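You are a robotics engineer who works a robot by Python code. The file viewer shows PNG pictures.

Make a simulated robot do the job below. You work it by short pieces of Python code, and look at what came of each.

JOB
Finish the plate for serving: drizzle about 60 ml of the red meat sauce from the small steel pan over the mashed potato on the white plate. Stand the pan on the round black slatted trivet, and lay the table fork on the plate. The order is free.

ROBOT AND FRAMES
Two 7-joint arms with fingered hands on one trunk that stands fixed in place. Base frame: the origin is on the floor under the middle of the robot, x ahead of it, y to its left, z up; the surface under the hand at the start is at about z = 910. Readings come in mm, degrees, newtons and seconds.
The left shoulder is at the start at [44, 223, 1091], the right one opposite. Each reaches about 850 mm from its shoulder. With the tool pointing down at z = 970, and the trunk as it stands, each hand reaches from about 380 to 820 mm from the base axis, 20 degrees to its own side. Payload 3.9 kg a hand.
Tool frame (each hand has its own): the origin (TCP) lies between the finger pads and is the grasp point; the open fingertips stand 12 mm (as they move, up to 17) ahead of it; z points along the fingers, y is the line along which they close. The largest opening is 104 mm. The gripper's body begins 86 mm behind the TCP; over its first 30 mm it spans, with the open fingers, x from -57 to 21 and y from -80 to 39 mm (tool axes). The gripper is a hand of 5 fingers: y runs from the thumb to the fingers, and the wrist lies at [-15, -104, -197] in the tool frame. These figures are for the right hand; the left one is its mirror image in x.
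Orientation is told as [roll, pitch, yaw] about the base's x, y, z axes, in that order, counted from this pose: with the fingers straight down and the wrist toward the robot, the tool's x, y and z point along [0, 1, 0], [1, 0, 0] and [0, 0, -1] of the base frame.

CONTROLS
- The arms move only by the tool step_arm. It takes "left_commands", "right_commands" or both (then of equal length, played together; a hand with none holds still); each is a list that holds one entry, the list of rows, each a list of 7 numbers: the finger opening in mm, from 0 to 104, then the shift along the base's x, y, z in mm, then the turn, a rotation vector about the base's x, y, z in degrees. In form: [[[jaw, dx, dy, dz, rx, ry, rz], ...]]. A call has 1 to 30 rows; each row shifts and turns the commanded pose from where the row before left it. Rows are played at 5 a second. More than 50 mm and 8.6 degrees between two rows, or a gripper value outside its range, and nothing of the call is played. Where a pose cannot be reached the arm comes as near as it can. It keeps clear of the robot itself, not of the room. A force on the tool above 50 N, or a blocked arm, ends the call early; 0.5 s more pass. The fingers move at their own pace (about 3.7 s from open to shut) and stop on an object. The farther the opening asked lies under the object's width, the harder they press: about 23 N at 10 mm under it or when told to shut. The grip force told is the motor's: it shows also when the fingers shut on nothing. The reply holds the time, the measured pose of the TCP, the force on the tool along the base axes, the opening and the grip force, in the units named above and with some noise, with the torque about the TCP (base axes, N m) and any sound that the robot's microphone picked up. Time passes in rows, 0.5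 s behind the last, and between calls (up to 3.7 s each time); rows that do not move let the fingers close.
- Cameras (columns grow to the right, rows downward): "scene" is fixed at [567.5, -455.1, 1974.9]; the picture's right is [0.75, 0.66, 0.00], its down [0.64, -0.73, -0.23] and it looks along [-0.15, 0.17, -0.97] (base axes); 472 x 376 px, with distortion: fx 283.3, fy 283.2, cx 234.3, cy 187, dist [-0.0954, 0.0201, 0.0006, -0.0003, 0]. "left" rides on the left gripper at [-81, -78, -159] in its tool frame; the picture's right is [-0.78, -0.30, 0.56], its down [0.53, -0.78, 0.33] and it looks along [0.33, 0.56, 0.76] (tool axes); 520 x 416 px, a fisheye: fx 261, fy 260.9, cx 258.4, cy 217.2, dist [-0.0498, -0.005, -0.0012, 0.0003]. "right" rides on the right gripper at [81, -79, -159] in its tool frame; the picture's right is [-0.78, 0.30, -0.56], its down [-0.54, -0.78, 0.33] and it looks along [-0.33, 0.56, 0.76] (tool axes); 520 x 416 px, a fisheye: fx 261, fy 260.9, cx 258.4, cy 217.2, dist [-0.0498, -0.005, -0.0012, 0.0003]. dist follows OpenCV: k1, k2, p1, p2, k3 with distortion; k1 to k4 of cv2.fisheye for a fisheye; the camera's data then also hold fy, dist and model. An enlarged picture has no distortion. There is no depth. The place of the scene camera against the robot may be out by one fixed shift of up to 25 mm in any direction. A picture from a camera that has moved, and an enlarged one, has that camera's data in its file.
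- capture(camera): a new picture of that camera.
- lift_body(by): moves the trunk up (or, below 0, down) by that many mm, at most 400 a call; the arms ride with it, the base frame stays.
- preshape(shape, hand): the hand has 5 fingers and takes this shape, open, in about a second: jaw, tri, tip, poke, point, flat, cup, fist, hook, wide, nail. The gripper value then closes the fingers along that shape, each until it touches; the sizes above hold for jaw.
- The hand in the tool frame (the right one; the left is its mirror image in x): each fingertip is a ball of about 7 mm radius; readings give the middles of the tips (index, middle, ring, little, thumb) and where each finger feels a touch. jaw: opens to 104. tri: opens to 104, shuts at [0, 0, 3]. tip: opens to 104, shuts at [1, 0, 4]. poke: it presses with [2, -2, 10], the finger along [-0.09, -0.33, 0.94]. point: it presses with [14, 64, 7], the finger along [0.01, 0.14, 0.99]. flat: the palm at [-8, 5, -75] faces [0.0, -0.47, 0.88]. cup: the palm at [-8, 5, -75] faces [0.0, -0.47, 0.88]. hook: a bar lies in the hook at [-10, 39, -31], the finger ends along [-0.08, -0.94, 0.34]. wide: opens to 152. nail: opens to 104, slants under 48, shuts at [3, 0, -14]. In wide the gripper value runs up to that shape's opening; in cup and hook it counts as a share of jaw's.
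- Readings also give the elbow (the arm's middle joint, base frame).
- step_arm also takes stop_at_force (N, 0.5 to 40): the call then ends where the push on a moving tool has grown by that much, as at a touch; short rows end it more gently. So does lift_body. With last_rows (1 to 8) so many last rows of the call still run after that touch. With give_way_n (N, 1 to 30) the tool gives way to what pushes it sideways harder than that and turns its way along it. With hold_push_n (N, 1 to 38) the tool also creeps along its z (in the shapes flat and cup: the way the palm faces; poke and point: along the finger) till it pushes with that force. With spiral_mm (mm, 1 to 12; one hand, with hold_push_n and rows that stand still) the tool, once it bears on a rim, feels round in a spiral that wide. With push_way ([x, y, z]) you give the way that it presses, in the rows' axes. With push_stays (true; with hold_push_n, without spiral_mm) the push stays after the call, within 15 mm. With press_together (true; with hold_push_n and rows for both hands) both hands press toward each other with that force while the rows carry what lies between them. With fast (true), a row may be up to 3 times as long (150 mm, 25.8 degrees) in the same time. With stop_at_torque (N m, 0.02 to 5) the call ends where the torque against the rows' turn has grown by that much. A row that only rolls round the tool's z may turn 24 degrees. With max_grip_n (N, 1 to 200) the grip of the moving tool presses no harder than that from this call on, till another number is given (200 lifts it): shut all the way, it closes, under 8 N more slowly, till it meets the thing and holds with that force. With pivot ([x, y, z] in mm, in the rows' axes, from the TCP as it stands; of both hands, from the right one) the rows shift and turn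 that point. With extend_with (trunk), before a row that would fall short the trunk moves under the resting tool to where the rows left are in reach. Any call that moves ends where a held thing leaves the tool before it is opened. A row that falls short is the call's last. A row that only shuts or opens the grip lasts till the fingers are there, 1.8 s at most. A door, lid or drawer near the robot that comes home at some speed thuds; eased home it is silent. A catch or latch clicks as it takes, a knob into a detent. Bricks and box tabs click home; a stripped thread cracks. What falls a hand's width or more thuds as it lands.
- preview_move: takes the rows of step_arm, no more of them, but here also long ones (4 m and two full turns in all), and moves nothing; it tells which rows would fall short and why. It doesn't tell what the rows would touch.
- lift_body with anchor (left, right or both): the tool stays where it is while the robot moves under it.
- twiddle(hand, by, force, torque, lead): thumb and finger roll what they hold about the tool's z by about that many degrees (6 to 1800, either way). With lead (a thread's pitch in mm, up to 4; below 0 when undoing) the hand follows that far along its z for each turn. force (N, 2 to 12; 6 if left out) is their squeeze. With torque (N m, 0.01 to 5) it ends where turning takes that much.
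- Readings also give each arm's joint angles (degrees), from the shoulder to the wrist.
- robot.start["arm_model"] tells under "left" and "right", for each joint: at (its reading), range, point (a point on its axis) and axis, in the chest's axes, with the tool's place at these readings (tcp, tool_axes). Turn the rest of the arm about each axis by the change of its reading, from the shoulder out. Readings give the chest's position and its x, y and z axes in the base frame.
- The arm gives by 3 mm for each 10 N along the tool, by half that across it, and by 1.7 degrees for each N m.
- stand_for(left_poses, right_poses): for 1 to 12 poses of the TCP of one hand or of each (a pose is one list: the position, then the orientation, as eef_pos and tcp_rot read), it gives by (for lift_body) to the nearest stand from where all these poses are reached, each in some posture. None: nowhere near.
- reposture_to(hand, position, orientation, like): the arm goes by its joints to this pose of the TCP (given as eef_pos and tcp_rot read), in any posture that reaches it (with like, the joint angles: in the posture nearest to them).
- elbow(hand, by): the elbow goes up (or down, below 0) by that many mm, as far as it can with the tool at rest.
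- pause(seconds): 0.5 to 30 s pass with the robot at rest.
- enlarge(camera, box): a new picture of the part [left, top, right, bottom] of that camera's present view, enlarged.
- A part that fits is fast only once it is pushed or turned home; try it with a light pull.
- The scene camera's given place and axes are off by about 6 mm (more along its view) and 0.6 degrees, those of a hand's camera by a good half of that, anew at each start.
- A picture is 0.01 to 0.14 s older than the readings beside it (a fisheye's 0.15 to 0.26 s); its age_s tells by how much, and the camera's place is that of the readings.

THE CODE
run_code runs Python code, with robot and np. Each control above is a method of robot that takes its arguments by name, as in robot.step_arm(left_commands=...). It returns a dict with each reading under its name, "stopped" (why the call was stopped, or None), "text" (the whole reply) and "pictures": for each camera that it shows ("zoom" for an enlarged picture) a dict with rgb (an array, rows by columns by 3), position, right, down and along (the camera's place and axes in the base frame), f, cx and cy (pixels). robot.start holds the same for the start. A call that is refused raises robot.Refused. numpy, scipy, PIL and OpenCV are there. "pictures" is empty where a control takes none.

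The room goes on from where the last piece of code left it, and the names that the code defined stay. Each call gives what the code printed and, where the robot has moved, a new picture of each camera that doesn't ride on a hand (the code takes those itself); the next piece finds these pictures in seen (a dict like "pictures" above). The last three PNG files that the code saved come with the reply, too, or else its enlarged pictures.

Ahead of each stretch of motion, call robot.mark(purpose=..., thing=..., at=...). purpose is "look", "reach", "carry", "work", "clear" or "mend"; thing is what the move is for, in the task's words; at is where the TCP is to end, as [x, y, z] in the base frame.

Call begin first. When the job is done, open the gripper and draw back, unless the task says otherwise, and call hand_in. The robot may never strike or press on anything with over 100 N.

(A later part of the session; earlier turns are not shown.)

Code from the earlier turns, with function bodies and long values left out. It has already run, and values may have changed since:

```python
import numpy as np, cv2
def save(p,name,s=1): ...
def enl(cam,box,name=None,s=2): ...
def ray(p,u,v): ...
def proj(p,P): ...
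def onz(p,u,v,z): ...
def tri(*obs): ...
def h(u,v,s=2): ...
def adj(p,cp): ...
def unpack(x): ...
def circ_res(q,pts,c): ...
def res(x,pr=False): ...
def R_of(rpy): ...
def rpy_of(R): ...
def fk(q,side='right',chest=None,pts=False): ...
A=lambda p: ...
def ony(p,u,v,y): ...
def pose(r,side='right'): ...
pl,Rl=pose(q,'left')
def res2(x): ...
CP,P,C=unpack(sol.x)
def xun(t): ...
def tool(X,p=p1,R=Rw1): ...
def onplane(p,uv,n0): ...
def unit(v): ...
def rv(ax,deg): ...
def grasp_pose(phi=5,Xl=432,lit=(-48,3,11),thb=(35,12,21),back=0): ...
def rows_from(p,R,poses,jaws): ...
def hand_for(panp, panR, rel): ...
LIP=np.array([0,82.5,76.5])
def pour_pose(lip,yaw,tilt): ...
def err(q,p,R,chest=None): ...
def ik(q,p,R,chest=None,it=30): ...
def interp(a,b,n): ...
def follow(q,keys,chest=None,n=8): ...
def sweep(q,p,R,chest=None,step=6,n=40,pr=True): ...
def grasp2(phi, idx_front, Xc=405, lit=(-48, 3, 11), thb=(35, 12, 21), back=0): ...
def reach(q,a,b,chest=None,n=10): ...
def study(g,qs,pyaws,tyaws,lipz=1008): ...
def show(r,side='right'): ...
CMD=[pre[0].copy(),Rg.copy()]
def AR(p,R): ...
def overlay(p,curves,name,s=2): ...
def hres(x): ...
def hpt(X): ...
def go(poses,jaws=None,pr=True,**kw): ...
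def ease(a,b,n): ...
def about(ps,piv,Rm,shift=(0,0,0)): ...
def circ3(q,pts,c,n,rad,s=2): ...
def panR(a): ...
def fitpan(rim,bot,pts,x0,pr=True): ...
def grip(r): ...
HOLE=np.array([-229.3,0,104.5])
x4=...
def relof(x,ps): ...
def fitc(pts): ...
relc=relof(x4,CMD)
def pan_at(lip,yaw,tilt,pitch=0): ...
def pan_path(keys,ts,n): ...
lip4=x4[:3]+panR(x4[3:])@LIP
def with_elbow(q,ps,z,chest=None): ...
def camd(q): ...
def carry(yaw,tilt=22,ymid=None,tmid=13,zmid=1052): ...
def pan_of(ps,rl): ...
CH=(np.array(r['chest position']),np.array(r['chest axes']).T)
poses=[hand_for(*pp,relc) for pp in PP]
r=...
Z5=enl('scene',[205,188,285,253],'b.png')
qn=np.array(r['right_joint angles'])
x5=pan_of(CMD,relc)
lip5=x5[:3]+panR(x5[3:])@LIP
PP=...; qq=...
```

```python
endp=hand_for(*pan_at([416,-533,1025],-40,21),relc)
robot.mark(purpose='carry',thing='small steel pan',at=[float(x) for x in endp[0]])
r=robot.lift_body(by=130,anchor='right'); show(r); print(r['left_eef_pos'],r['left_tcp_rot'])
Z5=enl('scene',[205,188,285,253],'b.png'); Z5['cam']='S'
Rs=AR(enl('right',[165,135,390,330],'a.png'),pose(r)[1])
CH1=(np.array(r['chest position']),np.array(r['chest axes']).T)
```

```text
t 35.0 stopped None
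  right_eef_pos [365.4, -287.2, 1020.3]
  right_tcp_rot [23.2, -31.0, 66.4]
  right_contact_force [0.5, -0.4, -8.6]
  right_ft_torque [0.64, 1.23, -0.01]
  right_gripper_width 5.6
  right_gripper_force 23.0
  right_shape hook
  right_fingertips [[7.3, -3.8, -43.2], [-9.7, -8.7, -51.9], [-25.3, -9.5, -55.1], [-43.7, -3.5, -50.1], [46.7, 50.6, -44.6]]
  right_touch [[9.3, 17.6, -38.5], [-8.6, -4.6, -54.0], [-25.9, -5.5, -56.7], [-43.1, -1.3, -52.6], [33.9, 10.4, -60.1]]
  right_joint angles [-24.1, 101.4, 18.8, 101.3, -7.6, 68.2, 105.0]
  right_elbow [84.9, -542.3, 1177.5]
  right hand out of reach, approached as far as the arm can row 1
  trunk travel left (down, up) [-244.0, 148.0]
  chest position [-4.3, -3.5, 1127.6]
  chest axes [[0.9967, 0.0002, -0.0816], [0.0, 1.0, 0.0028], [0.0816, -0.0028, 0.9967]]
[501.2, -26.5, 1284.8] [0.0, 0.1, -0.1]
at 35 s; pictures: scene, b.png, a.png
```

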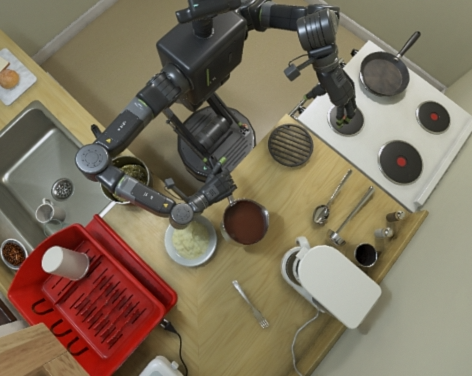

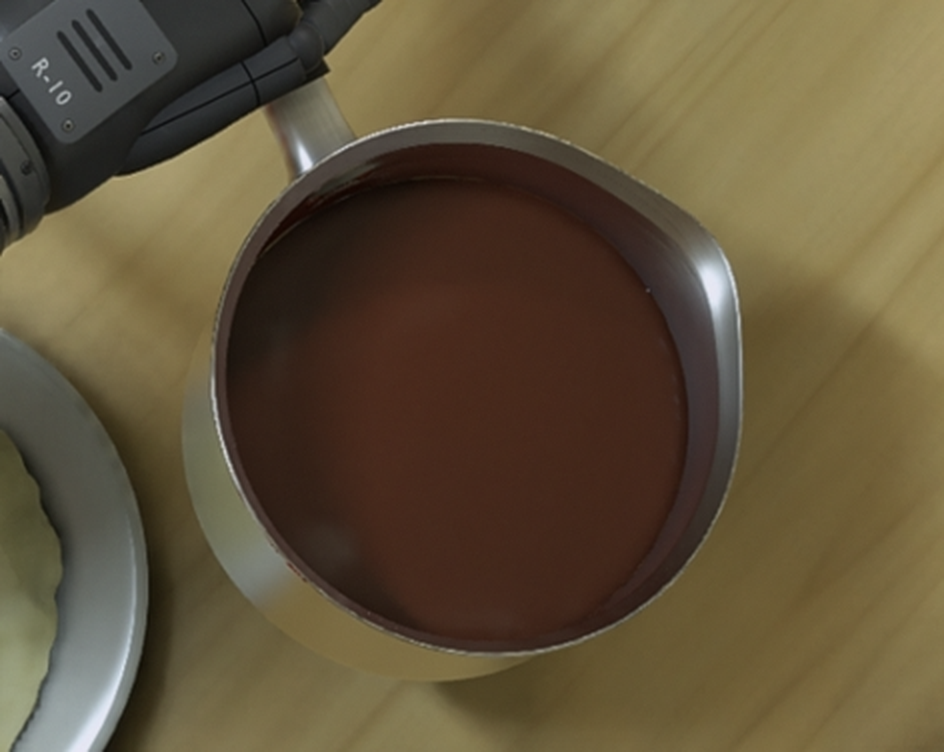

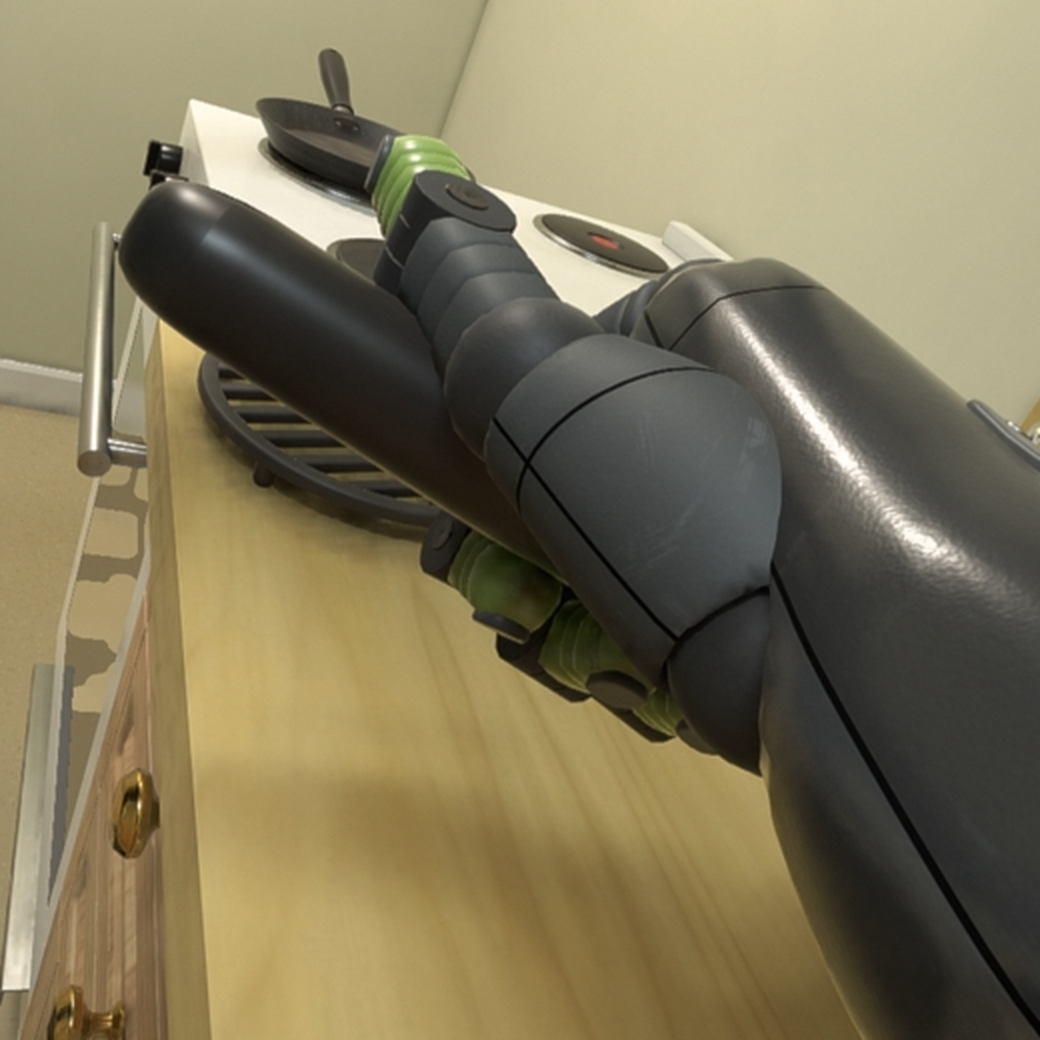

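```python
print(r['text'][-700:])
qn=np.array(r['right_joint angles'])
x5=fitpan([(A(Z5),[(211,370),(222,295),(262,212),(330,152),(400,124),(470,119),(222,450),(262,535),(330,603),(410,643),(490,655),(580,640),(660,592),(715,520)])],
 [(A(Z5),[(182,430),(195,520),(240,595),(310,652),(400,680),(480,675)])],
 [(A(Z5),(722,248),LIP,0.4),(Rs,(230,198),HOLE,0.4)],x5)
print(pan_of(CMD,relc))
def chest_at(b): return (CH[0]+[-0.32*b,0,b],rv([0,1,0],-0.065*b)@CH[1])
lip5=x5[:3]+panR(x5[3:])@LIP; relc=relof(x5,CMD)
for by,ride in ((33,0),(80,0),(80,1),(120,0),(120,1)):
  qq=qn.copy()
  for b_ in np.linspace(33,by,8):
    ch=chest_at(b_); qq,e=ik(qq,CMD[0]+[0,0,(b_-33)*ride],CMD[1],ch)
  q1_=qq
  for yaw in (-30,-40):
    qq=q1_.copy(); print(by,ride,yaw,q1_.round(0),camd(q1_))
    PP=pan_path([[*(lip5+[0,0,(by-33)*ride]),x5[3],x5[5],x5[4]],[416,-533,1025,yaw,21,0]],[0,1],20)
    for i,ps in enumerate([hand_for(*pp,relc) for pp in PP]+[hand_for(*pan_at([416,-533,1010],yaw,31),relc)]):
        qq,e=ik(qq,*ps,ch)
        if i in (8,12,19,20): J=fk(qq,chest=ch,pts=True)[2]; print('  ',qq.round(0),'elbow',J[3].round(0),'wrist',J[5].round(0),camd(qq))
```

```text
-0.4, -8.6]
right_ft_torque: [0.64, 1.23, -0.01]
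right_gripper_width: 5.6
right_gripper_force: 23.0
right_shape: hook
right_fingertips: [[7.3, -3.8, -43.2], [-9.7, -8.7, -51.9], [-25.3, -9.5, -55.1], [-43.7, -3.5, -50.1], [46.7, 50.6, -44.6]]
right_touch: [[9.3, 17.6, -38.5], [-8.6, -4.6, -54.0], [-25.9, -5.5, -56.7], [-43.1, -1.3, -52.6], [33.9, 10.4, -60.1]]
right_joint angles: [-24.1, 101.4, 18.8, 101.3, -7.6, 68.2, 105.0]
right_elbow: [84.9, -542.3, 1177.5]
right hand out of reach, approached as far as the arm can: row 1
trunk travel left (down, up): [-244.0, 148.0]
chest position: [-4.3, -3.5, 1127.6]
chest axes: [[0.9967, 0.0002, -0.0816], [0.0, 1.0, 0.0028], [0.0816, -0.0028, 0.9967]]
pan [ 522.6  -382.86  994.24  -19.21   -0.88   14.32] rms 0.36 lowest 977.2 lip [ 554.35 -289.24 1047.96]
[ 522.2  -378.61  988.64  -22.      0.     11.  ]
33 0 -30 [-24. 101.  19. 101.  -8.  69. 105.] 80
   [-15.  71.  38.  98. -38.  92. 131.] elbow [  17. -537. 1031.] wrist [ 305. -574. 1120.] 74
   [-20.  65.  51.  93. -42. 105. 133.] elbow [  -4. -527. 1008.] wrist [ 256. -632. 1122.] 68
   [-25.  64.  61.  84. -45. 115. 130.] elbow [ -19. -525. 1010.] wrist [ 210. -687. 1124.] 60
   [-28.  67.  64.  87. -51. 115. 132.] elbow [ -19. -531. 1026.] wrist [ 221. -669. 1149.] 63
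33 0 -40 [-24. 101.  19. 101.  -8.  69. 105.] 80
   [-17.  68.  41. 103. -41.  88. 135.] elbow [   8. -532. 1018.] wrist [ 292. -559. 1120.] 82
   [-23.  61.  56. 101. -46.  98. 139.] elbow [ -21. -517.  991.] wrist [ 237. -606. 1122.] 80
   [-26.  57.  66.  96. -49. 105. 140.] elbow [ -40. -508.  981.] wrist [ 187. -649. 1124.] 77
   [-29.  61.  67.  98. -54. 107. 143.] elbow [ -38. -518. 1000.] wrist [ 200. -633. 1149.] 80
80 0 -30 [-41. 107.  21.  97.  -1.  67.  92.] 80
   [-23.  75.  30.  95. -35.  86. 119.] elbow [   4. -542. 1098.] wrist [ 305. -574. 1120.] 68
   [-29.  68.  45.  90. -42.  99. 121.] elbow [ -25. -531. 1070.] wrist [ 256. -632. 1122.] 58
   [-32.  65.  54.  81. -46. 109. 119.] elbow [ -40. -526. 1064.] wrist [ 210. -687. 1124.] 47
   [-35.  67.  57.  86. -52. 108. 123.] elbow [ -39. -531. 1077.] wrist [ 221. -669. 1149.] 53
80 0 -40 [-41. 107.  21.  97.  -1.  67.  92.] 80
   [-25.  71.  34. 100. -38.  82. 124.] elbow [  -8. -537. 1083.] wrist [ 292. -559. 1120.] 77
   [-32.  63.  50.  98. -45.  91. 128.] elbow [ -46. -521. 1053.] wrist [ 237. -605. 1122.] 73
   [-36.  58.  60.  94. -48.  98. 129.] elbow [ -70. -510. 1043.] wrist [ 187. -649. 1124.] 68
   [-40.  61.  62.  97. -54.  98. 133.] elbow [ -67. -519. 1061.] wrist [ 200. -633. 1149.] 73
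80 1 -30 [-32. 106.  20.  98.  -3.  69. 101.] 79
   [-18.  74.  31.  96. -37.  89. 125.] elbow [   9. -540. 1090.] wrist [ 305. -574. 1147.] 71
   [-24.  66.  45.  90. -43. 101. 125.] elbow [ -19. -528. 1060.] wrist [ 256. -632. 1136.] 61
   [-28.  63.  53.  81. -48. 111. 121.] elbow [ -34. -523. 1053.] wrist [ 210. -687. 1124.] 49
   [-31.  66.  55.  86. -54. 110. 125.] elbow [ -34. -528. 1066.] wrist [ 221. -669. 1149.] 54
80 1 -40 [-32. 106.  20.  98.  -3.  69. 101.] 79
   [-20.  70.  35. 101. -40.  85. 130.] elbow [  -2. -535. 1075.] wrist [ 292. -559. 1147.] 80
   [-27.  61.  50.  99. -47.  94. 132.] elbow [ -38. -518. 1042.] wrist [ 237. -605. 1136.] 75
   [-32.  57.  59.  94. -51. 100. 131.] elbow [ -63. -506. 1029.] wrist [ 187. -649. 1124.] 69
   [-35.  60.  60.  97. -56. 100. 135.] elbow [ -60. -515. 1048.] wrist [ 200. -633. 1149.] 74
120 0 -30 [-55. 111.  24.  92.   5.  66.  83.] 81
   [-28.  82.  17.  91. -27.  80. 106.] elbow [   7. -548. 1173.] wrist [ 305. -574. 1120.] 66
   [-36.  72.  36.  86. -38.  93. 111.] elbow [ -32. -537. 1131.] wrist [ 256. -632. 1122.] 52
   [-40.  68.  46.  78. -43. 103. 109.] elbow [ -50. -532. 1122.] wrist [ 210. -687. 1124.] 39
   [-43.  70.  50.  83. -50. 101. 114.] elbow [ -51. -535. 1133.] wrist [ 221. -669. 1149.] 47
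120 0 -40 [-55. 111.  24.  92.   5.  66.  83.] 81
   [-31.  77.  25.  96. -32.  76. 112.] elbow [ -10. -544. 1151.] wrist [ 292. -559. 1121.] 75
   [-40.  66.  43.  95. -41.  84. 118.] elbow [ -56. -528. 1114.] wrist [ 237. -605. 1122.] 69
   [-45.  61.  53.  91. -45.  91. 119.] elbow [ -85. -517. 1103.] wrist [ 187. -649. 1124.] 63
   [-49.  64.  56.  94. -52.  90. 125.] elbow [ -81. -524. 1121.] wrist [ 200. -633. 1149.] 70
120 1 -30 [-38. 109.  21.  95.   0.  69.  98.] 78
   [-20.  77.  24.  93. -34.  86. 119.] elbow [   4. -544. 1148.] wrist [ 305. -574. 1170.] 68
   [-28.  68.  38.  87. -42.  97. 119.] elbow [ -28. -532. 1111.] wrist [ 256. -632. 1147.] 56
   [-32.  65.  45.  78. -47. 106. 113.] elbow [ -45. -526. 1101.] wrist [ 210. -687. 1124.] 40
   [-36.  67.  48.  83. -54. 104. 117.] elbow [ -46. -530. 1114.] wrist [ 221. -669. 1149.] 48
120 1 -40 [-38. 109.  21.  95.   0.  69.  98.] 78
   [-23.  73.  29.  98. -38.  82. 125.] elbow [  -8. -539. 1130.] wrist [ 292. -559. 1170.] 78
   [-31.  63.  44.  96. -46.  90. 126.] elbow [ -49. -521. 1091.] wrist [ 237. -605. 1147.] 71
   [-37.  58.  52.  91. -51.  95. 123.] elbow [ -77. -508. 1076.] wrist [ 187. -649. 1124.] 63
   [-40.  61.  54.  94. -56.  94. 128.] elbow [ -75. -517. 1096.] wrist [ 200. -633. 1149.] 70
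at 35 s; pictures: none, as the robot has not moved
```

```python
r=robot.lift_body(by=90,anchor='both'); show(r); print(r['left_eef_pos'],r['left_tcp_rot'])
Z5=enl('scene',[205,188,285,253],'b.png'); Z5['cam']='S'
Rs=AR(enl('right',[165,135,390,330],'a.png'),pose(r)[1])
```

```text
t 37.6 stopped None
  right_eef_pos [364.4, -285.8, 1018.7]
  right_tcp_rot [23.2, -31.1, 66.5]
  right_contact_force [-0.8, -0.1, -7.6]
  right_ft_torque [0.66, 1.29, 0.03]
  right_gripper_width 5.3
  right_gripper_force 23.2
  right_shape hook
  right_fingertips [[7.0, -4.0, -44.0], [-9.7, -8.7, -51.9], [-27.7, -8.9, -55.3], [-43.7, -3.5, -50.1], [46.7, 50.6, -44.6]]
  right_touch [[9.6, 15.9, -38.0], [-9.3, -4.1, -55.4], [-25.5, -6.3, -57.2], [-43.1, -1.9, -53.8], [33.9, 10.3, -61.0]]
  right_joint angles [-30.3, 104.0, 18.2, 100.0, -4.1, 67.0, 98.6]
  right_elbow [91.4, -538.2, 1208.5]
  right hand out of reach, approached as far as the arm can row 1
  trunk travel left (down, up) [-264.0, 128.0]
  chest position [-10.0, -2.8, 1148.3]
  chest axes [[0.9981, 0.0002, -0.0621], [0.0, 1.0, 0.0028], [0.0621, -0.0028, 0.9981]]
[502.7, -24.8, 1284.7] [0.1, 0.1, -0.1]
at 38 s; pictures: scene, b.png, a.png
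```

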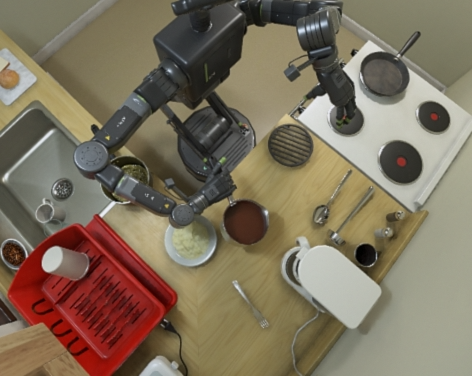

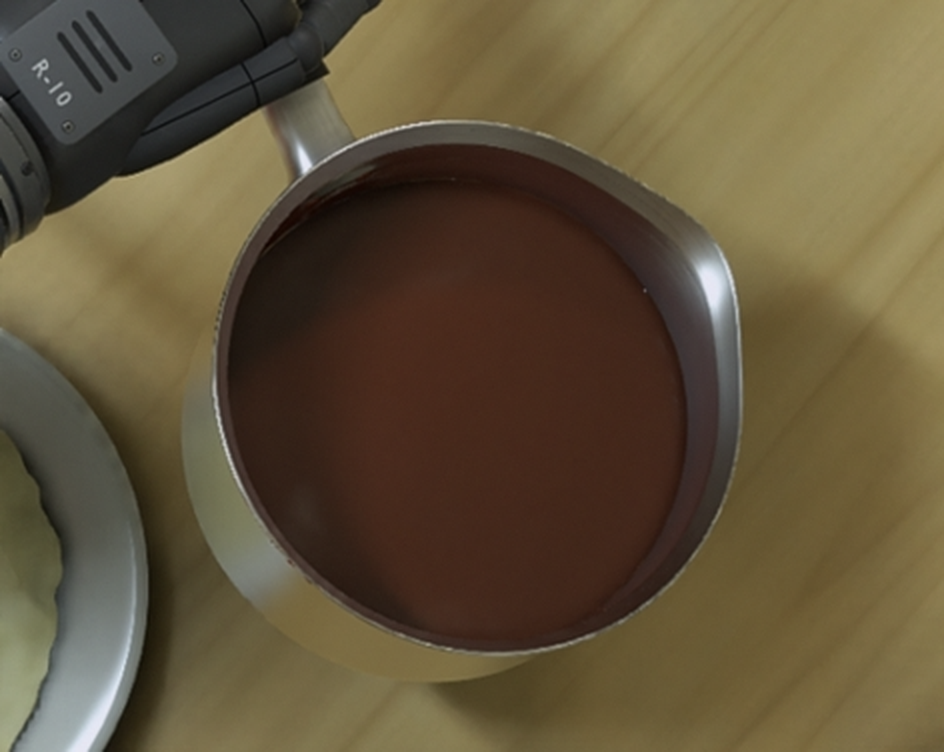

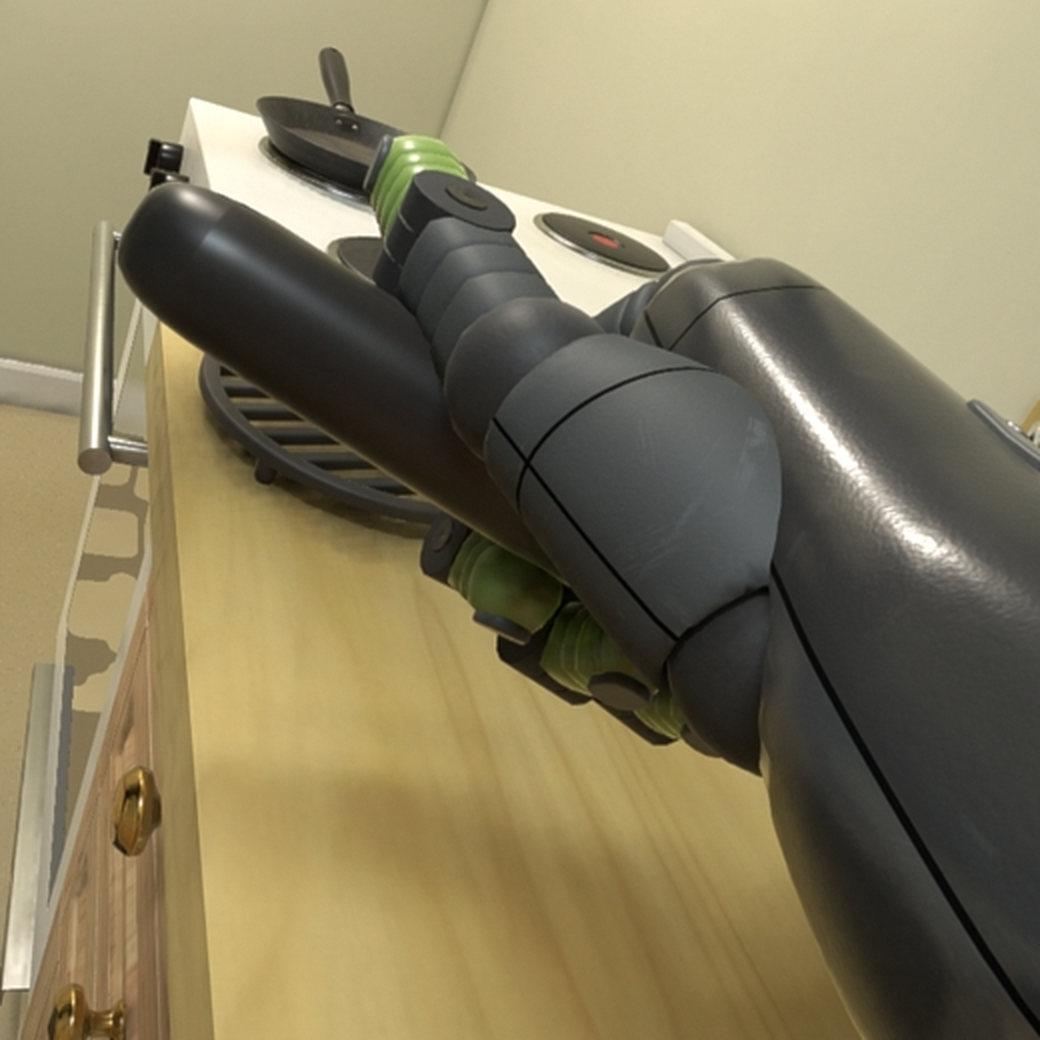

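```python
pb=pose(r)
r=robot.lift_body(by=75); show(r); print(r['left_eef_pos'],r['left_tcp_rot'])
Z5=enl('scene',[200,190,290,262],'b.png'); Z5['cam']='S'
Rs=AR(enl('right',[165,135,390,330],'a.png'),pose(r)[1])
tL=pl*0+Rl.T@CP['L'][0]; rL=Rl.T@CP['L'][1]
def AL(p,R): return adj({**p,'cam':'L'},{'L':(R@tL,R@rL)})
L5=AL(enl('left',[430,150,520,250],'c.png'),pose(r,'left')[1])
```

```text
t 39.1 stopped None
  right_eef_pos [364.1, -286.3, 1091.9]
  right_tcp_rot [23.1, -31.1, 66.4]
  right_contact_force [-0.7, 0.9, -8.3]
  right_ft_torque [0.63, 1.25, 0.04]
  right_gripper_width 5.3
  right_gripper_force 22.6
  right_shape hook
  right_fingertips [[7.0, -4.0, -44.0], [-10.0, -9.3, -52.2], [-26.0, -8.9, -56.6], [-43.7, -3.5, -50.1], [46.7, 50.6, -44.6]]
  right_touch [[9.1, 16.4, -38.0], [-8.4, -5.8, -54.9], [-26.2, -6.2, -58.0], [-42.9, -2.1, -53.9], [33.9, 10.2, -61.2]]
  right_joint angles [-32.7, 114.4, 8.6, 97.2, 8.9, 67.8, 87.2]
  right_elbow [104.8, -519.3, 1326.0]
  trunk travel left (down, up) [-339.0, 53.0]
  chest position [-23.2, -4.7, 1223.6]
  chest axes [[0.9999, 0.0001, -0.0139], [0.0, 1.0, 0.0029], [0.0139, -0.0029, 0.9999]]
[503.1, -25.1, 1358.5] [0.1, 0.2, -0.1]
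at 39 s; pictures: scene, b.png, a.png, c.png
```

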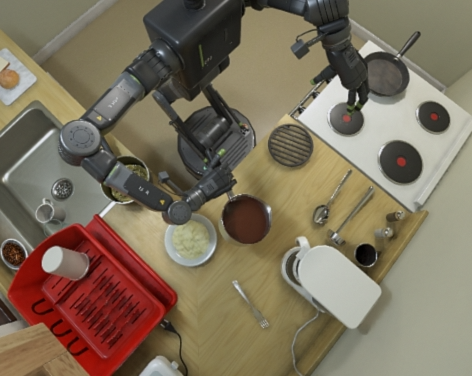

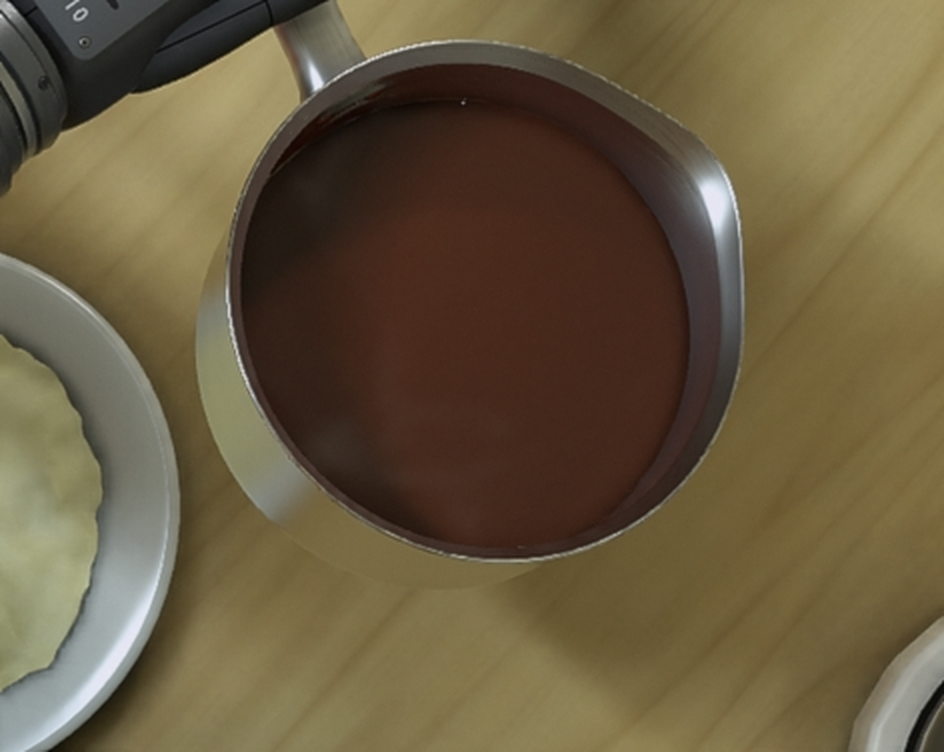

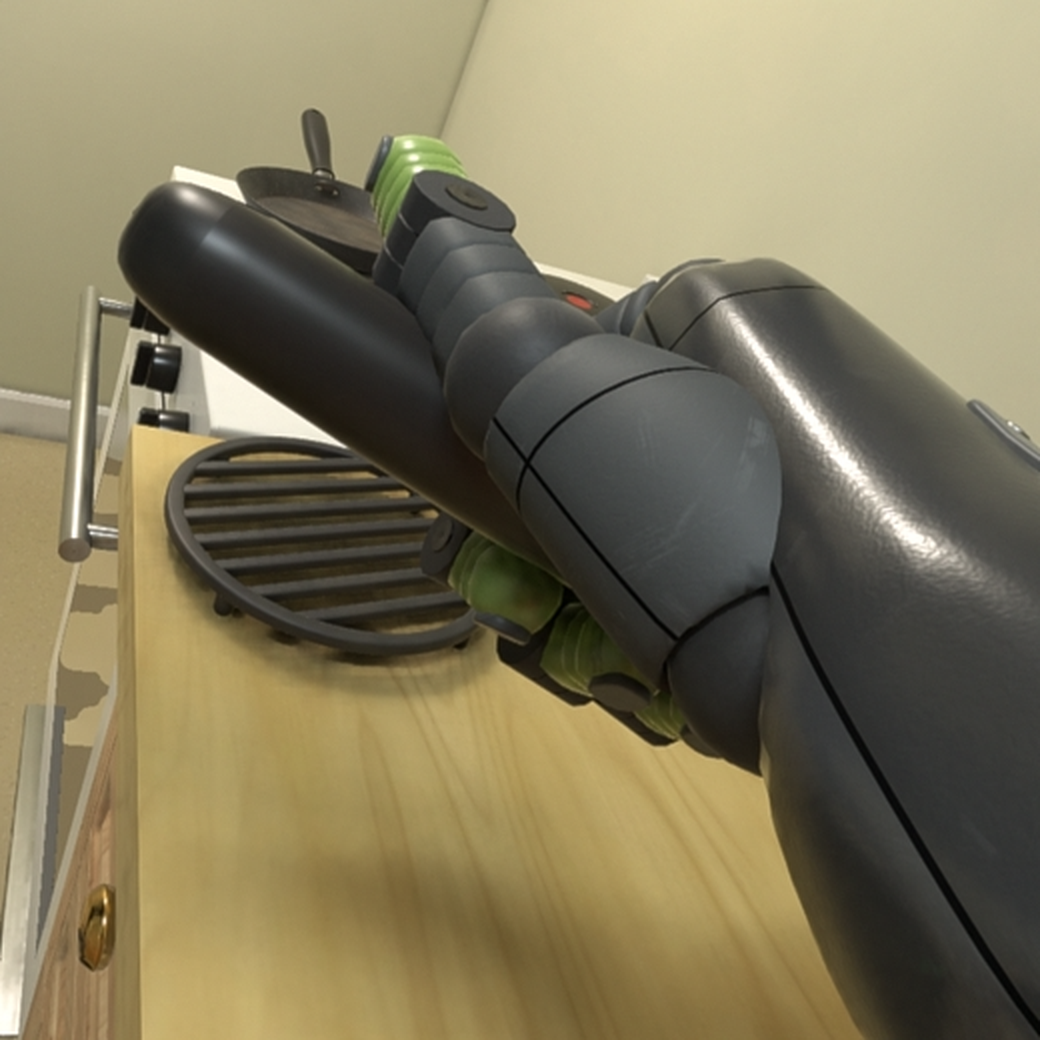

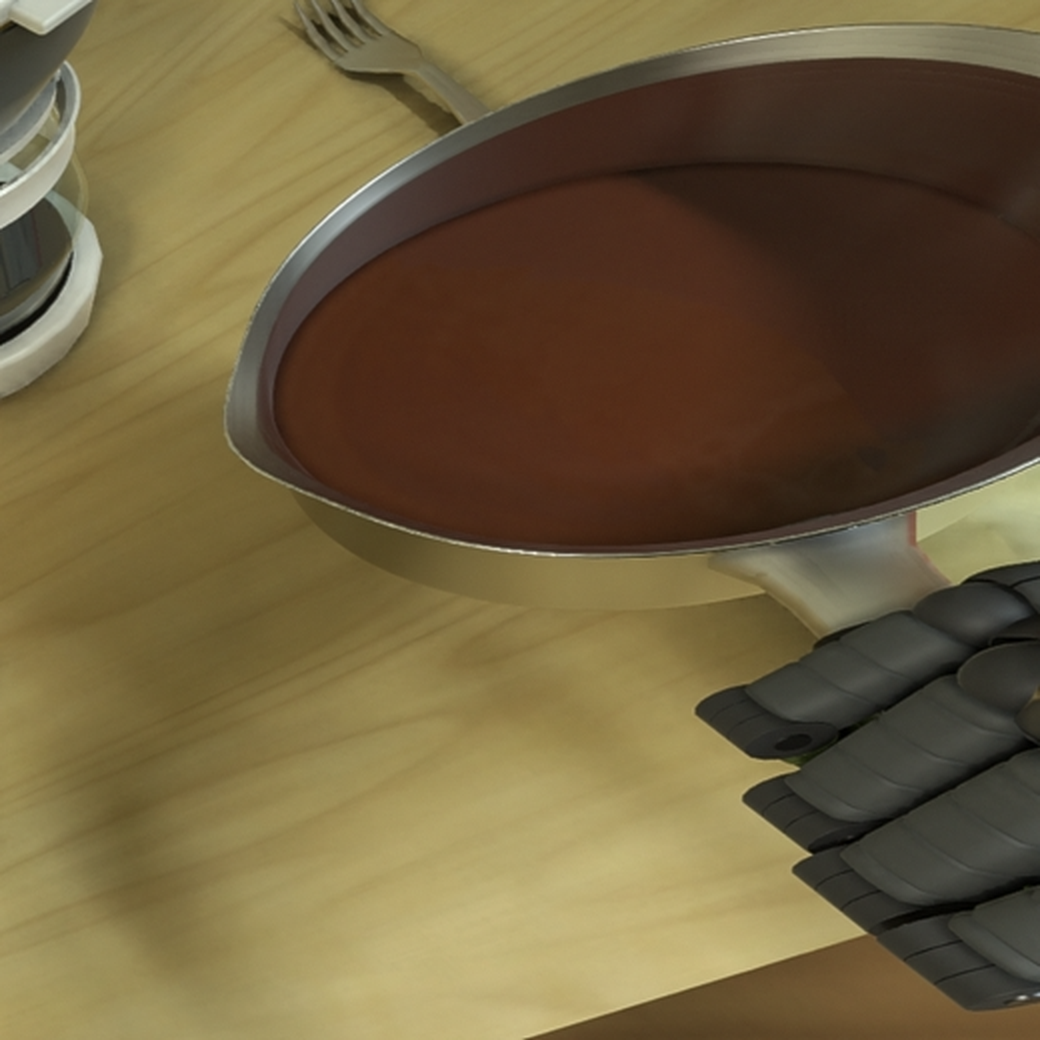

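```python
CMD[:]=list(pose(r)); qn=np.array(r['right_joint angles']); CH2=(np.array(r['chest position']),np.array(r['chest axes']).T)
x5=fitpan([(A(Z5),[(226,290),(236,210),(272,135),(335,76),(400,47),(470,40),(236,360),(275,445),(340,510),(420,549),(500,562),(590,549),(670,499),(722,425)]),
           (L5,[(300,245),(380,173),(500,107),(650,58),(800,30),(950,24),(1030,31),(500,553),(650,558),(800,537),(930,505),(1030,468)])],
 [(A(Z5),[(195,340),(207,425),(245,495),(300,545),(430,588),(500,583)]),(L5,[(400,575),(500,602),(600,610),(700,605)])],
 [(A(Z5),(722,168),LIP,0.4),(L5,(229,443),LIP,0.4),(Rs,(230,200),HOLE,0.4)],x5+[0,0,72,0,0,0])
print(pan_of(CMD,relc))
lip5=x5[:3]+panR(x5[3:])@LIP; relc=relof(x5,CMD)
for yaw in (-36,-42,-48):
    qq=qn.copy(); print(yaw)
    PP=pan_path([[*lip5,x5[3],x5[5],x5[4]],[485,-410,1062,(x5[3]+yaw)/2,15,0],[416,-533,1022,yaw,22,0]],[0,0.5,1],22)
    poses=[hand_for(*pp,relc) for pp in PP]; ext=[hand_for(*pan_at([416,-533,1010],yaw,31),relc)]
    for i,ps in enumerate(poses+ext):
        qq,e=ik(qq,*ps,CH2)
        if i in (9,13,16,21,22): J=fk(qq,chest=CH2,pts=True)[2]; print('  ',qq.round(0),'elbow',J[3].round(0),'wrist',J[5].round(0),camd(qq),'cam',(ps[0]+ps[1]@[81,-79,-159]).round(0))
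    print(robot.preview_move(right_commands=[rows_from(*CMD,poses+ext,[0]*23)])['text'][:100])
```

```text
pan [ 522.6  -382.77 1063.16  -19.18   -0.58   14.38] rms 0.6 lowest 1046.0 lip [ 554.58 -289.17 1116.76]
[ 521.25 -382.7  1065.08  -19.3    -0.82   14.24]
-36
   [ -4. 107. -29.  97.   5.  72.  81.] elbow [  40. -542. 1308.] wrist [ 293. -568. 1143.] 75 cam [ 215. -497. 1159.]
   [  1. 111. -45.  93.  10.  76.  71.] elbow [  29. -537. 1326.] wrist [ 244. -615. 1127.] 74 cam [ 172. -538. 1142.]
   [  2. 113. -52.  91.  12.  78.  68.] elbow [  25. -534. 1335.] wrist [ 215. -642. 1125.] 74 cam [ 148. -561. 1139.]
   [  2. 114. -57.  88.  13.  80.  66.] elbow [  24. -532. 1340.] wrist [ 195. -662. 1127.] 74 cam [ 131. -578. 1139.]
   [ -1. 118. -54.  92.   9.  73.  70.] elbow [  31. -522. 1364.] wrist [ 206. -647. 1150.] 78 cam [ 143. -561. 1157.]
every row is in reach
right fingertips at the last pose, as now bent (base frame): [[230.0, -497.0, 
-42
   [ -1. 108. -32. 100.   7.  68.  80.] elbow [  35. -540. 1314.] wrist [ 285. -558. 1143.] 80 cam [ 210. -484. 1159.]
   [  4. 112. -49.  98.  13.  70.  70.] elbow [  22. -534. 1335.] wrist [ 233. -599. 1127.] 81 cam [ 167. -516. 1142.]
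   [  5. 115. -56.  97.  16.  71.  67.] elbow [  17. -530. 1346.] wrist [ 203. -621. 1125.] 82 cam [ 143. -535. 1139.]
   [  6. 116. -61.  95.  17.  72.  65.] elbow [  14. -527. 1353.] wrist [ 182. -638. 1127.] 82 cam [ 127. -548. 1139.]
   [  2. 120. -56.  98.  14.  66.  71.] elbow [  23. -516. 1375.] wrist [ 195. -624. 1150.] 86 cam [ 141. -533. 1157.]
every row is in reach
right fingertips at the last pose, as now bent (base frame): [[235.0, -478.0, 
-48
   [  1. 109. -35. 103.   9.  64.  79.] elbow [  31. -539. 1319.] wrist [ 278. -549. 1143.] 85 cam [ 206. -471. 1159.]
   [  7. 114. -52. 103.  17.  65.  69.] elbow [  15. -532. 1341.] wrist [ 223. -582. 1127.] 87 cam [ 163. -495. 1142.]
   [  8. 116. -59. 102.  20.  65.  66.] elbow [   9. -526. 1354.] wrist [ 193. -600. 1125.] 89 cam [ 142. -508. 1139.]
   [  9. 118. -64. 102.  22.  65.  65.] elbow [   5. -523. 1362.] wrist [ 173. -613. 1127.] 90 cam [ 127. -518. 1139.]
   [  4. 122. -58. 104.  18.  59.  71.] elbow [  16. -512. 1384.] wrist [ 187. -601. 1150.] 92 cam [ 143. -504. 1157.]
every row is in reach
right fingertips at the last pose, as now bent (base frame): [[241.0, -459.0,
at 39 s; pictures: scene
```

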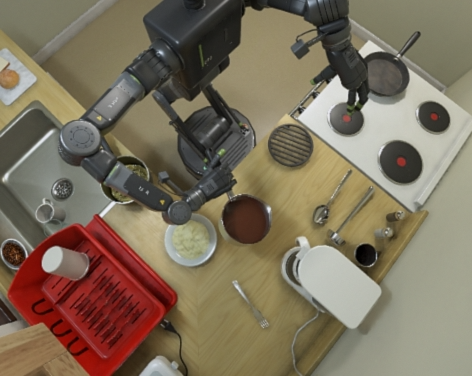

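```python
YAW=-38
PP=pan_path([[*lip5,x5[3],x5[5],x5[4]],[483,-412,1062,(x5[3]+YAW)/2,14.5,0],[411,-537,1020,YAW,22,0]],[0,0.5,1],22)
poses=[hand_for(*pp,relc) for pp in PP]
robot.mark(purpose='carry',thing='small steel pan',at=[float(x) for x in poses[-1][0]])
r=go(poses,0); grip(r)
Z6a=enl('scene',[130,208,220,280]); Z6a['cam']='S'
r=robot.pause(seconds=8); print(r['right_mean force'],r['left_mean force'],r['right_ft_torque'],r['right_gripper_width'])
Z6=enl('scene',[130,208,220,280],'b.png'); Z6['cam']='S'; save(Z6a,'c.png',2)
Rs=AR(enl('right',[165,135,390,330],'a.png'),pose(r)[1])
```

```text
t 44.1 stopped None
  right_eef_pos [229.1, -475.3, 1006.7]
  right_tcp_rot [23.3, -23.6, 47.7]
  right_contact_force [-0.5, -0.6, -8.4]
  right_ft_torque [1.0, 1.03, -0.01]
  right_gripper_width 5.0
  right_gripper_force 23.3
  right_shape hook
  right_fingertips [[7.4, -5.5, -45.6], [-10.0, -9.3, -52.2], [-26.0, -8.9, -56.6], [-42.7, -5.1, -51.1], [47.3, 51.9, -45.5]]
  right_touch [[9.5, 14.6, -37.5], [-9.3, -4.7, -56.1], [-26.1, -6.4, -57.9], [-42.9, -1.5, -53.9], [34.4, 9.7, -61.2]]
  right_joint angles [2.8, 115.0, -58.6, 89.7, 14.6, 78.1, 64.7]
  right_elbow [18.4, -528.6, 1350.5]
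  right joints allow a turn about the tool's z of [100.0, -70.0]
  trunk travel left (down, up) [-339.0, 53.0]
  chest position [-26.3, -5.4, 1224.0]
  chest axes [[0.9999, 0.0001, -0.0124], [0.0, 1.0, 0.0037], [0.0124, -0.0037, 0.9999]]
  cmd [ 229.88 -474.67 1005.1 ] [ 23.08 -23.46  47.55]
[[7.4, 4.6, 30.9], [-10.0, -1.9, 26.8], [-26.0, -3.6, 22.8], [-42.7, 2.3, 25.8], [47.3, 55.3, 3.9]]
[[9.5, 26.1, 28.6], [-9.3, 0.3, 21.2], [-26.1, -2.0, 20.5], [-42.9, 4.2, 21.7], [34.4, 10.6, 10.0]]
[0.07, 0.03, -8.45] [-0.03, -0.1, -0.12] [0.98, 1.03, -0.01] 5.0
at 52 s; pictures: scene, b.png, c.png, a.png
```

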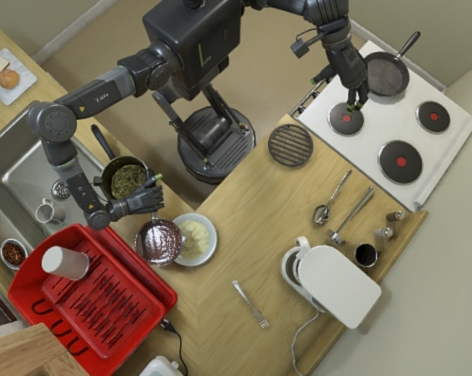

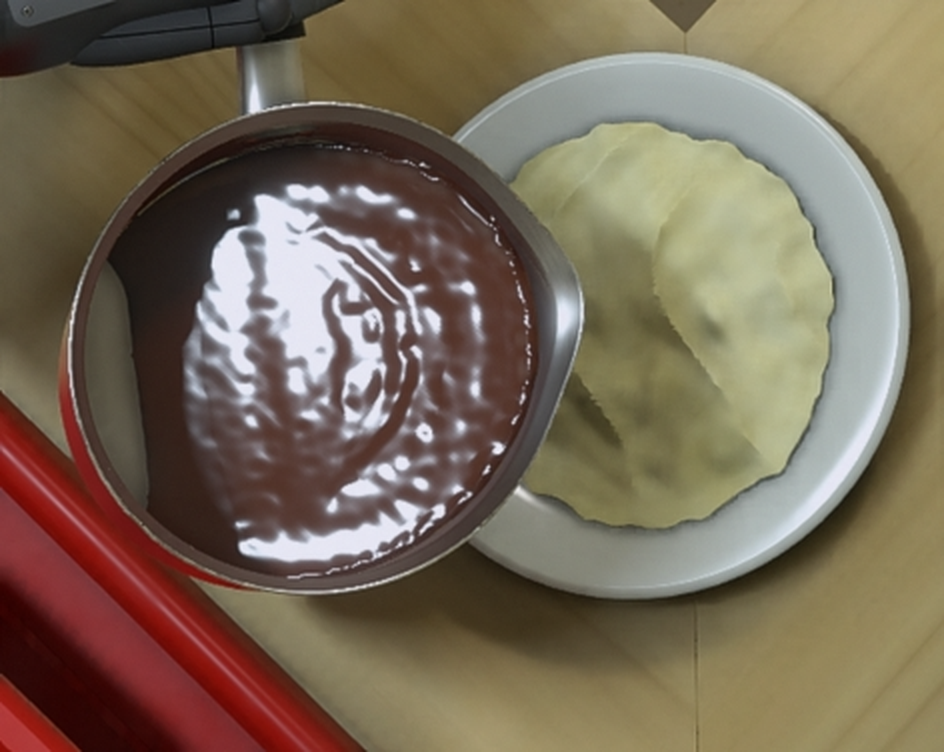

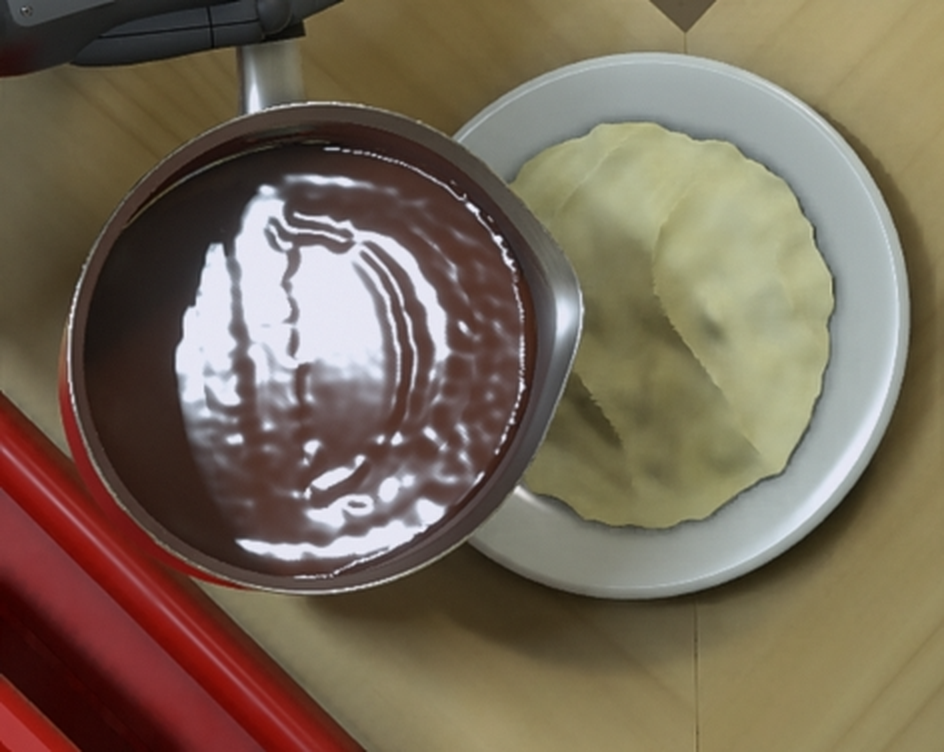

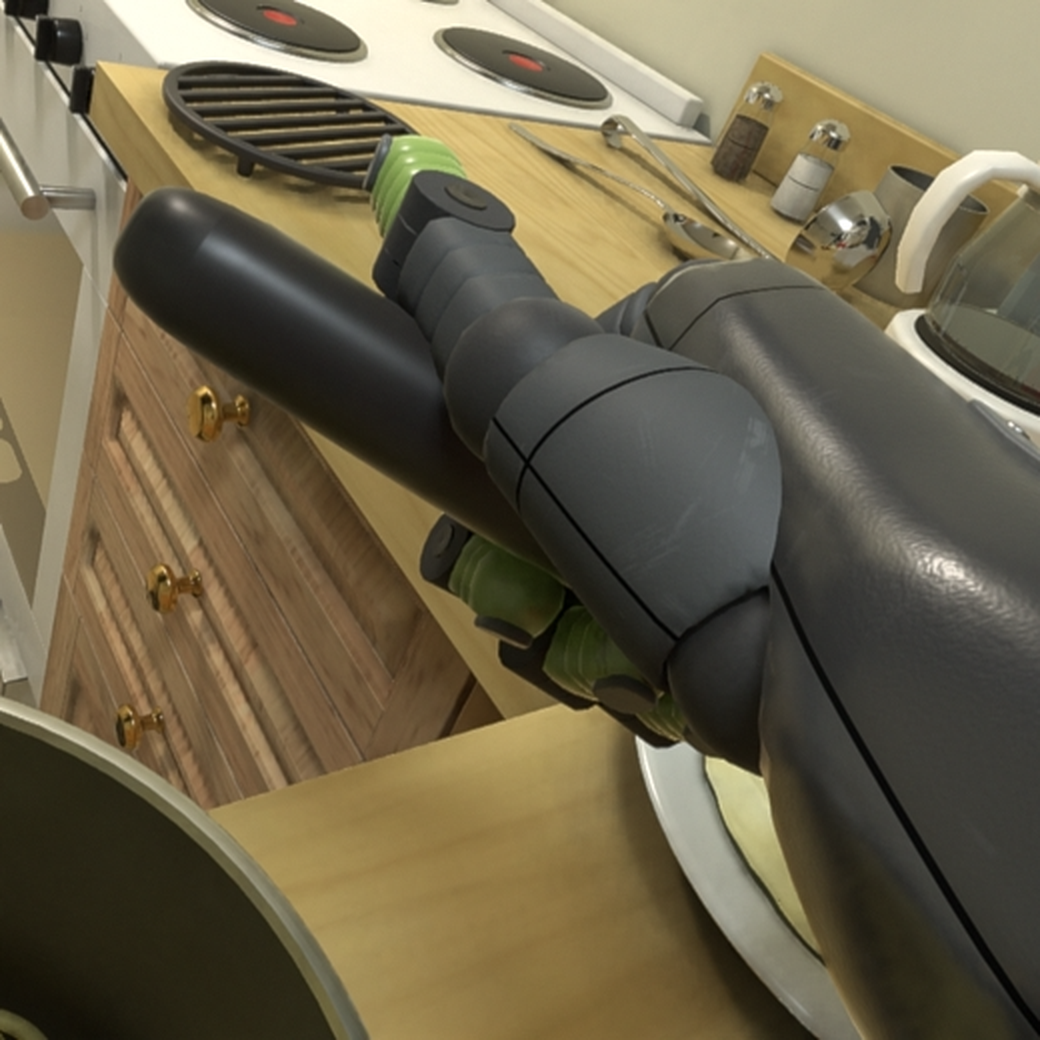

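```python
x6p=pan_of(pose(r),relc); print(x6p)
rim6=[(67,360),(78,280),(115,205),(180,145),(250,113),(320,101),(390,110),(450,137),(80,440),(120,515),(180,565),(250,589),(330,594),(410,575),(480,530)]
x6=fitpan([(A(Z6),rim6)],[(A(Z6),[(58,380),(68,445),(100,510)])],[(A(Z6),(584,305),LIP,0.4),(Rs,(226,206),HOLE,0.4)],x6p)
def cyl_hit(q_,uv,x,rad=69.2):
    Rp_=panR(x[3:]); o,d=ray(q_,*h(*uv)); o_=Rp_.T@(o-x[:3]); d_=Rp_.T@d
    a=d_[:2]@d_[:2]; b=o_[:2]@d_[:2]; c=o_[:2]@o_[:2]-rad**2; t=(-b+np.sqrt(b*b-a*c))/a
    return o_+t*d_,(o+t*d)[2]
def floor_hit(q_,uv,x,z=3):
    Rp_=panR(x[3:]); o,d=ray(q_,*h(*uv)); o_=Rp_.T@(o-x[:3]); d_=Rp_.T@d; t=(z-o_[2])/d_[2]; return o_+t*d_,(o+t*d)[2]
for x in (x6p,x6):
    for uv in [(128,300),(134,370),(146,470)]: print(floor_hit(A(Z6),uv,x))
    for uv in [(180,180),(240,152),(300,143),(380,155)]: print('c',cyl_hit(A(Z6),uv,x))
Z6z=enl('scene',[130,212,195,272],'a.png',2)
```

```text
[ 346.06 -619.89  980.87  -37.76    0.19   21.85]
pan [ 351.08 -619.31  992.87  -37.52   -2.81   23.63] rms 0.47 lowest 965.0 lip [ 414.35 -533.93 1029.84]
(array([-31.26, -47.35,   3.  ]), np.float64(1001.3760136962765))
(array([ -8.25, -47.88,   3.  ]), np.float64(1001.496959866999))
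(array([ 24.37, -47.57,   3.  ]), np.float64(1001.2751703681878))
c (array([-61.67, -31.38,  50.1 ]), np.float64(1039.2503882720594))
c (array([-68.16, -11.97,  50.25]), np.float64(1032.1881844208579))
c (array([-68.81,   7.32,  48.74]), np.float64(1023.6057998972854))
c (array([-61.3 ,  32.11,  49.81]), np.float64(1015.357215472165))
(array([-32.55, -47.77,   3.  ]), np.float64(1013.1407750526546))
(array([ -9.67, -48.02,   3.  ]), np.float64(1014.3639800609144))
(array([ 22.63, -47.34,   3.  ]), np.float64(1015.6735558383473))
c (array([-60.21, -34.1 ,  52.68]), np.float64(1051.7767059443113))
c (array([-67.66, -14.52,  50.07]), np.float64(1041.180929295844))
c (array([-69.03,   4.88,  47.54]), np.float64(1031.025378709522))
c (array([-62.36,  29.99,  46.79]), np.float64(1020.6167426046819))
at 52 s; pictures: a.png
```

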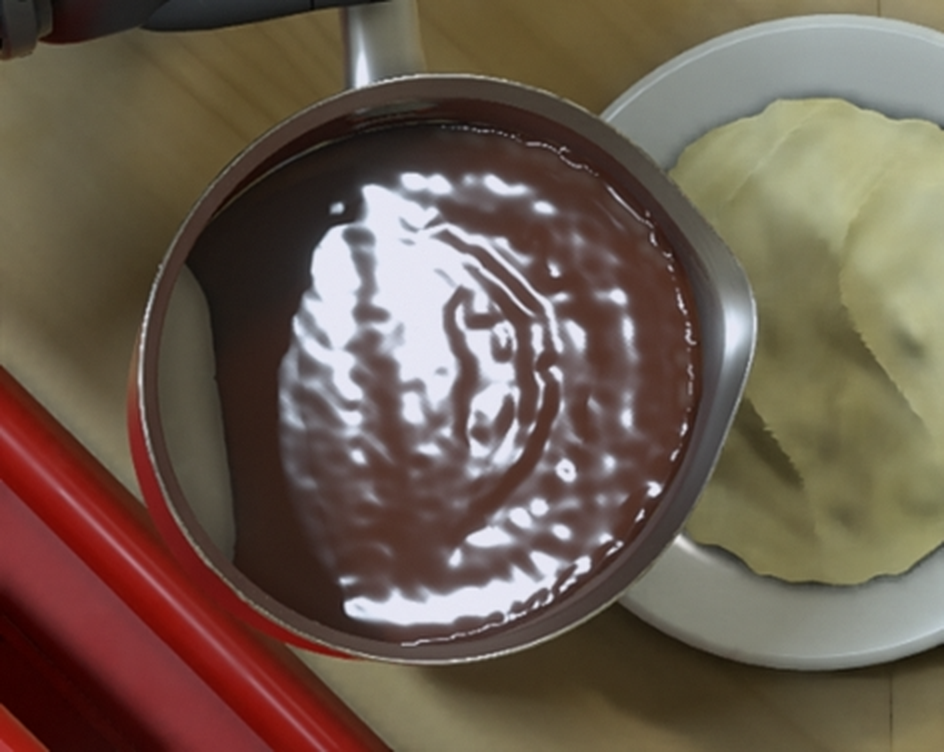

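```python
def tilt_to(lip,tilt,n,hold=0):
    tg=hand_for(*pan_at(lip,YAW,tilt),relc)
    r=go(ease(CMD,tg,n)+[tg]*hold,0,pr=False)
    print('t',r['time_s'],r['stopped'],'pan',pan_of(pose(r),relc).round(1),'F',r.get('right_mean force',r['right_contact_force']),r['right_ft_torque'],r['right_gripper_width'],[k for k in r if 'sound' in k or 'reach' in k])
    return r
BOX=[130,208,220,280]
robot.mark(purpose='work',thing='red meat sauce',at=[float(x) for x in hand_for(*pan_at([411,-537,1012],YAW,29),relc)[0]])
r=tilt_to([411,-537,1016],25,6,8)
Z7=enl('scene',BOX,'a.png'); Z7['cam']='S'
```

```text
t 55.0 None pan [ 346.3 -620.9  982.7  -37.7    0.3   24.9] F [-0.06, 0.06, -8.57] [0.99, 1.06, 0.0] 5.0 []
at 55 s; pictures: scene, a.png
```

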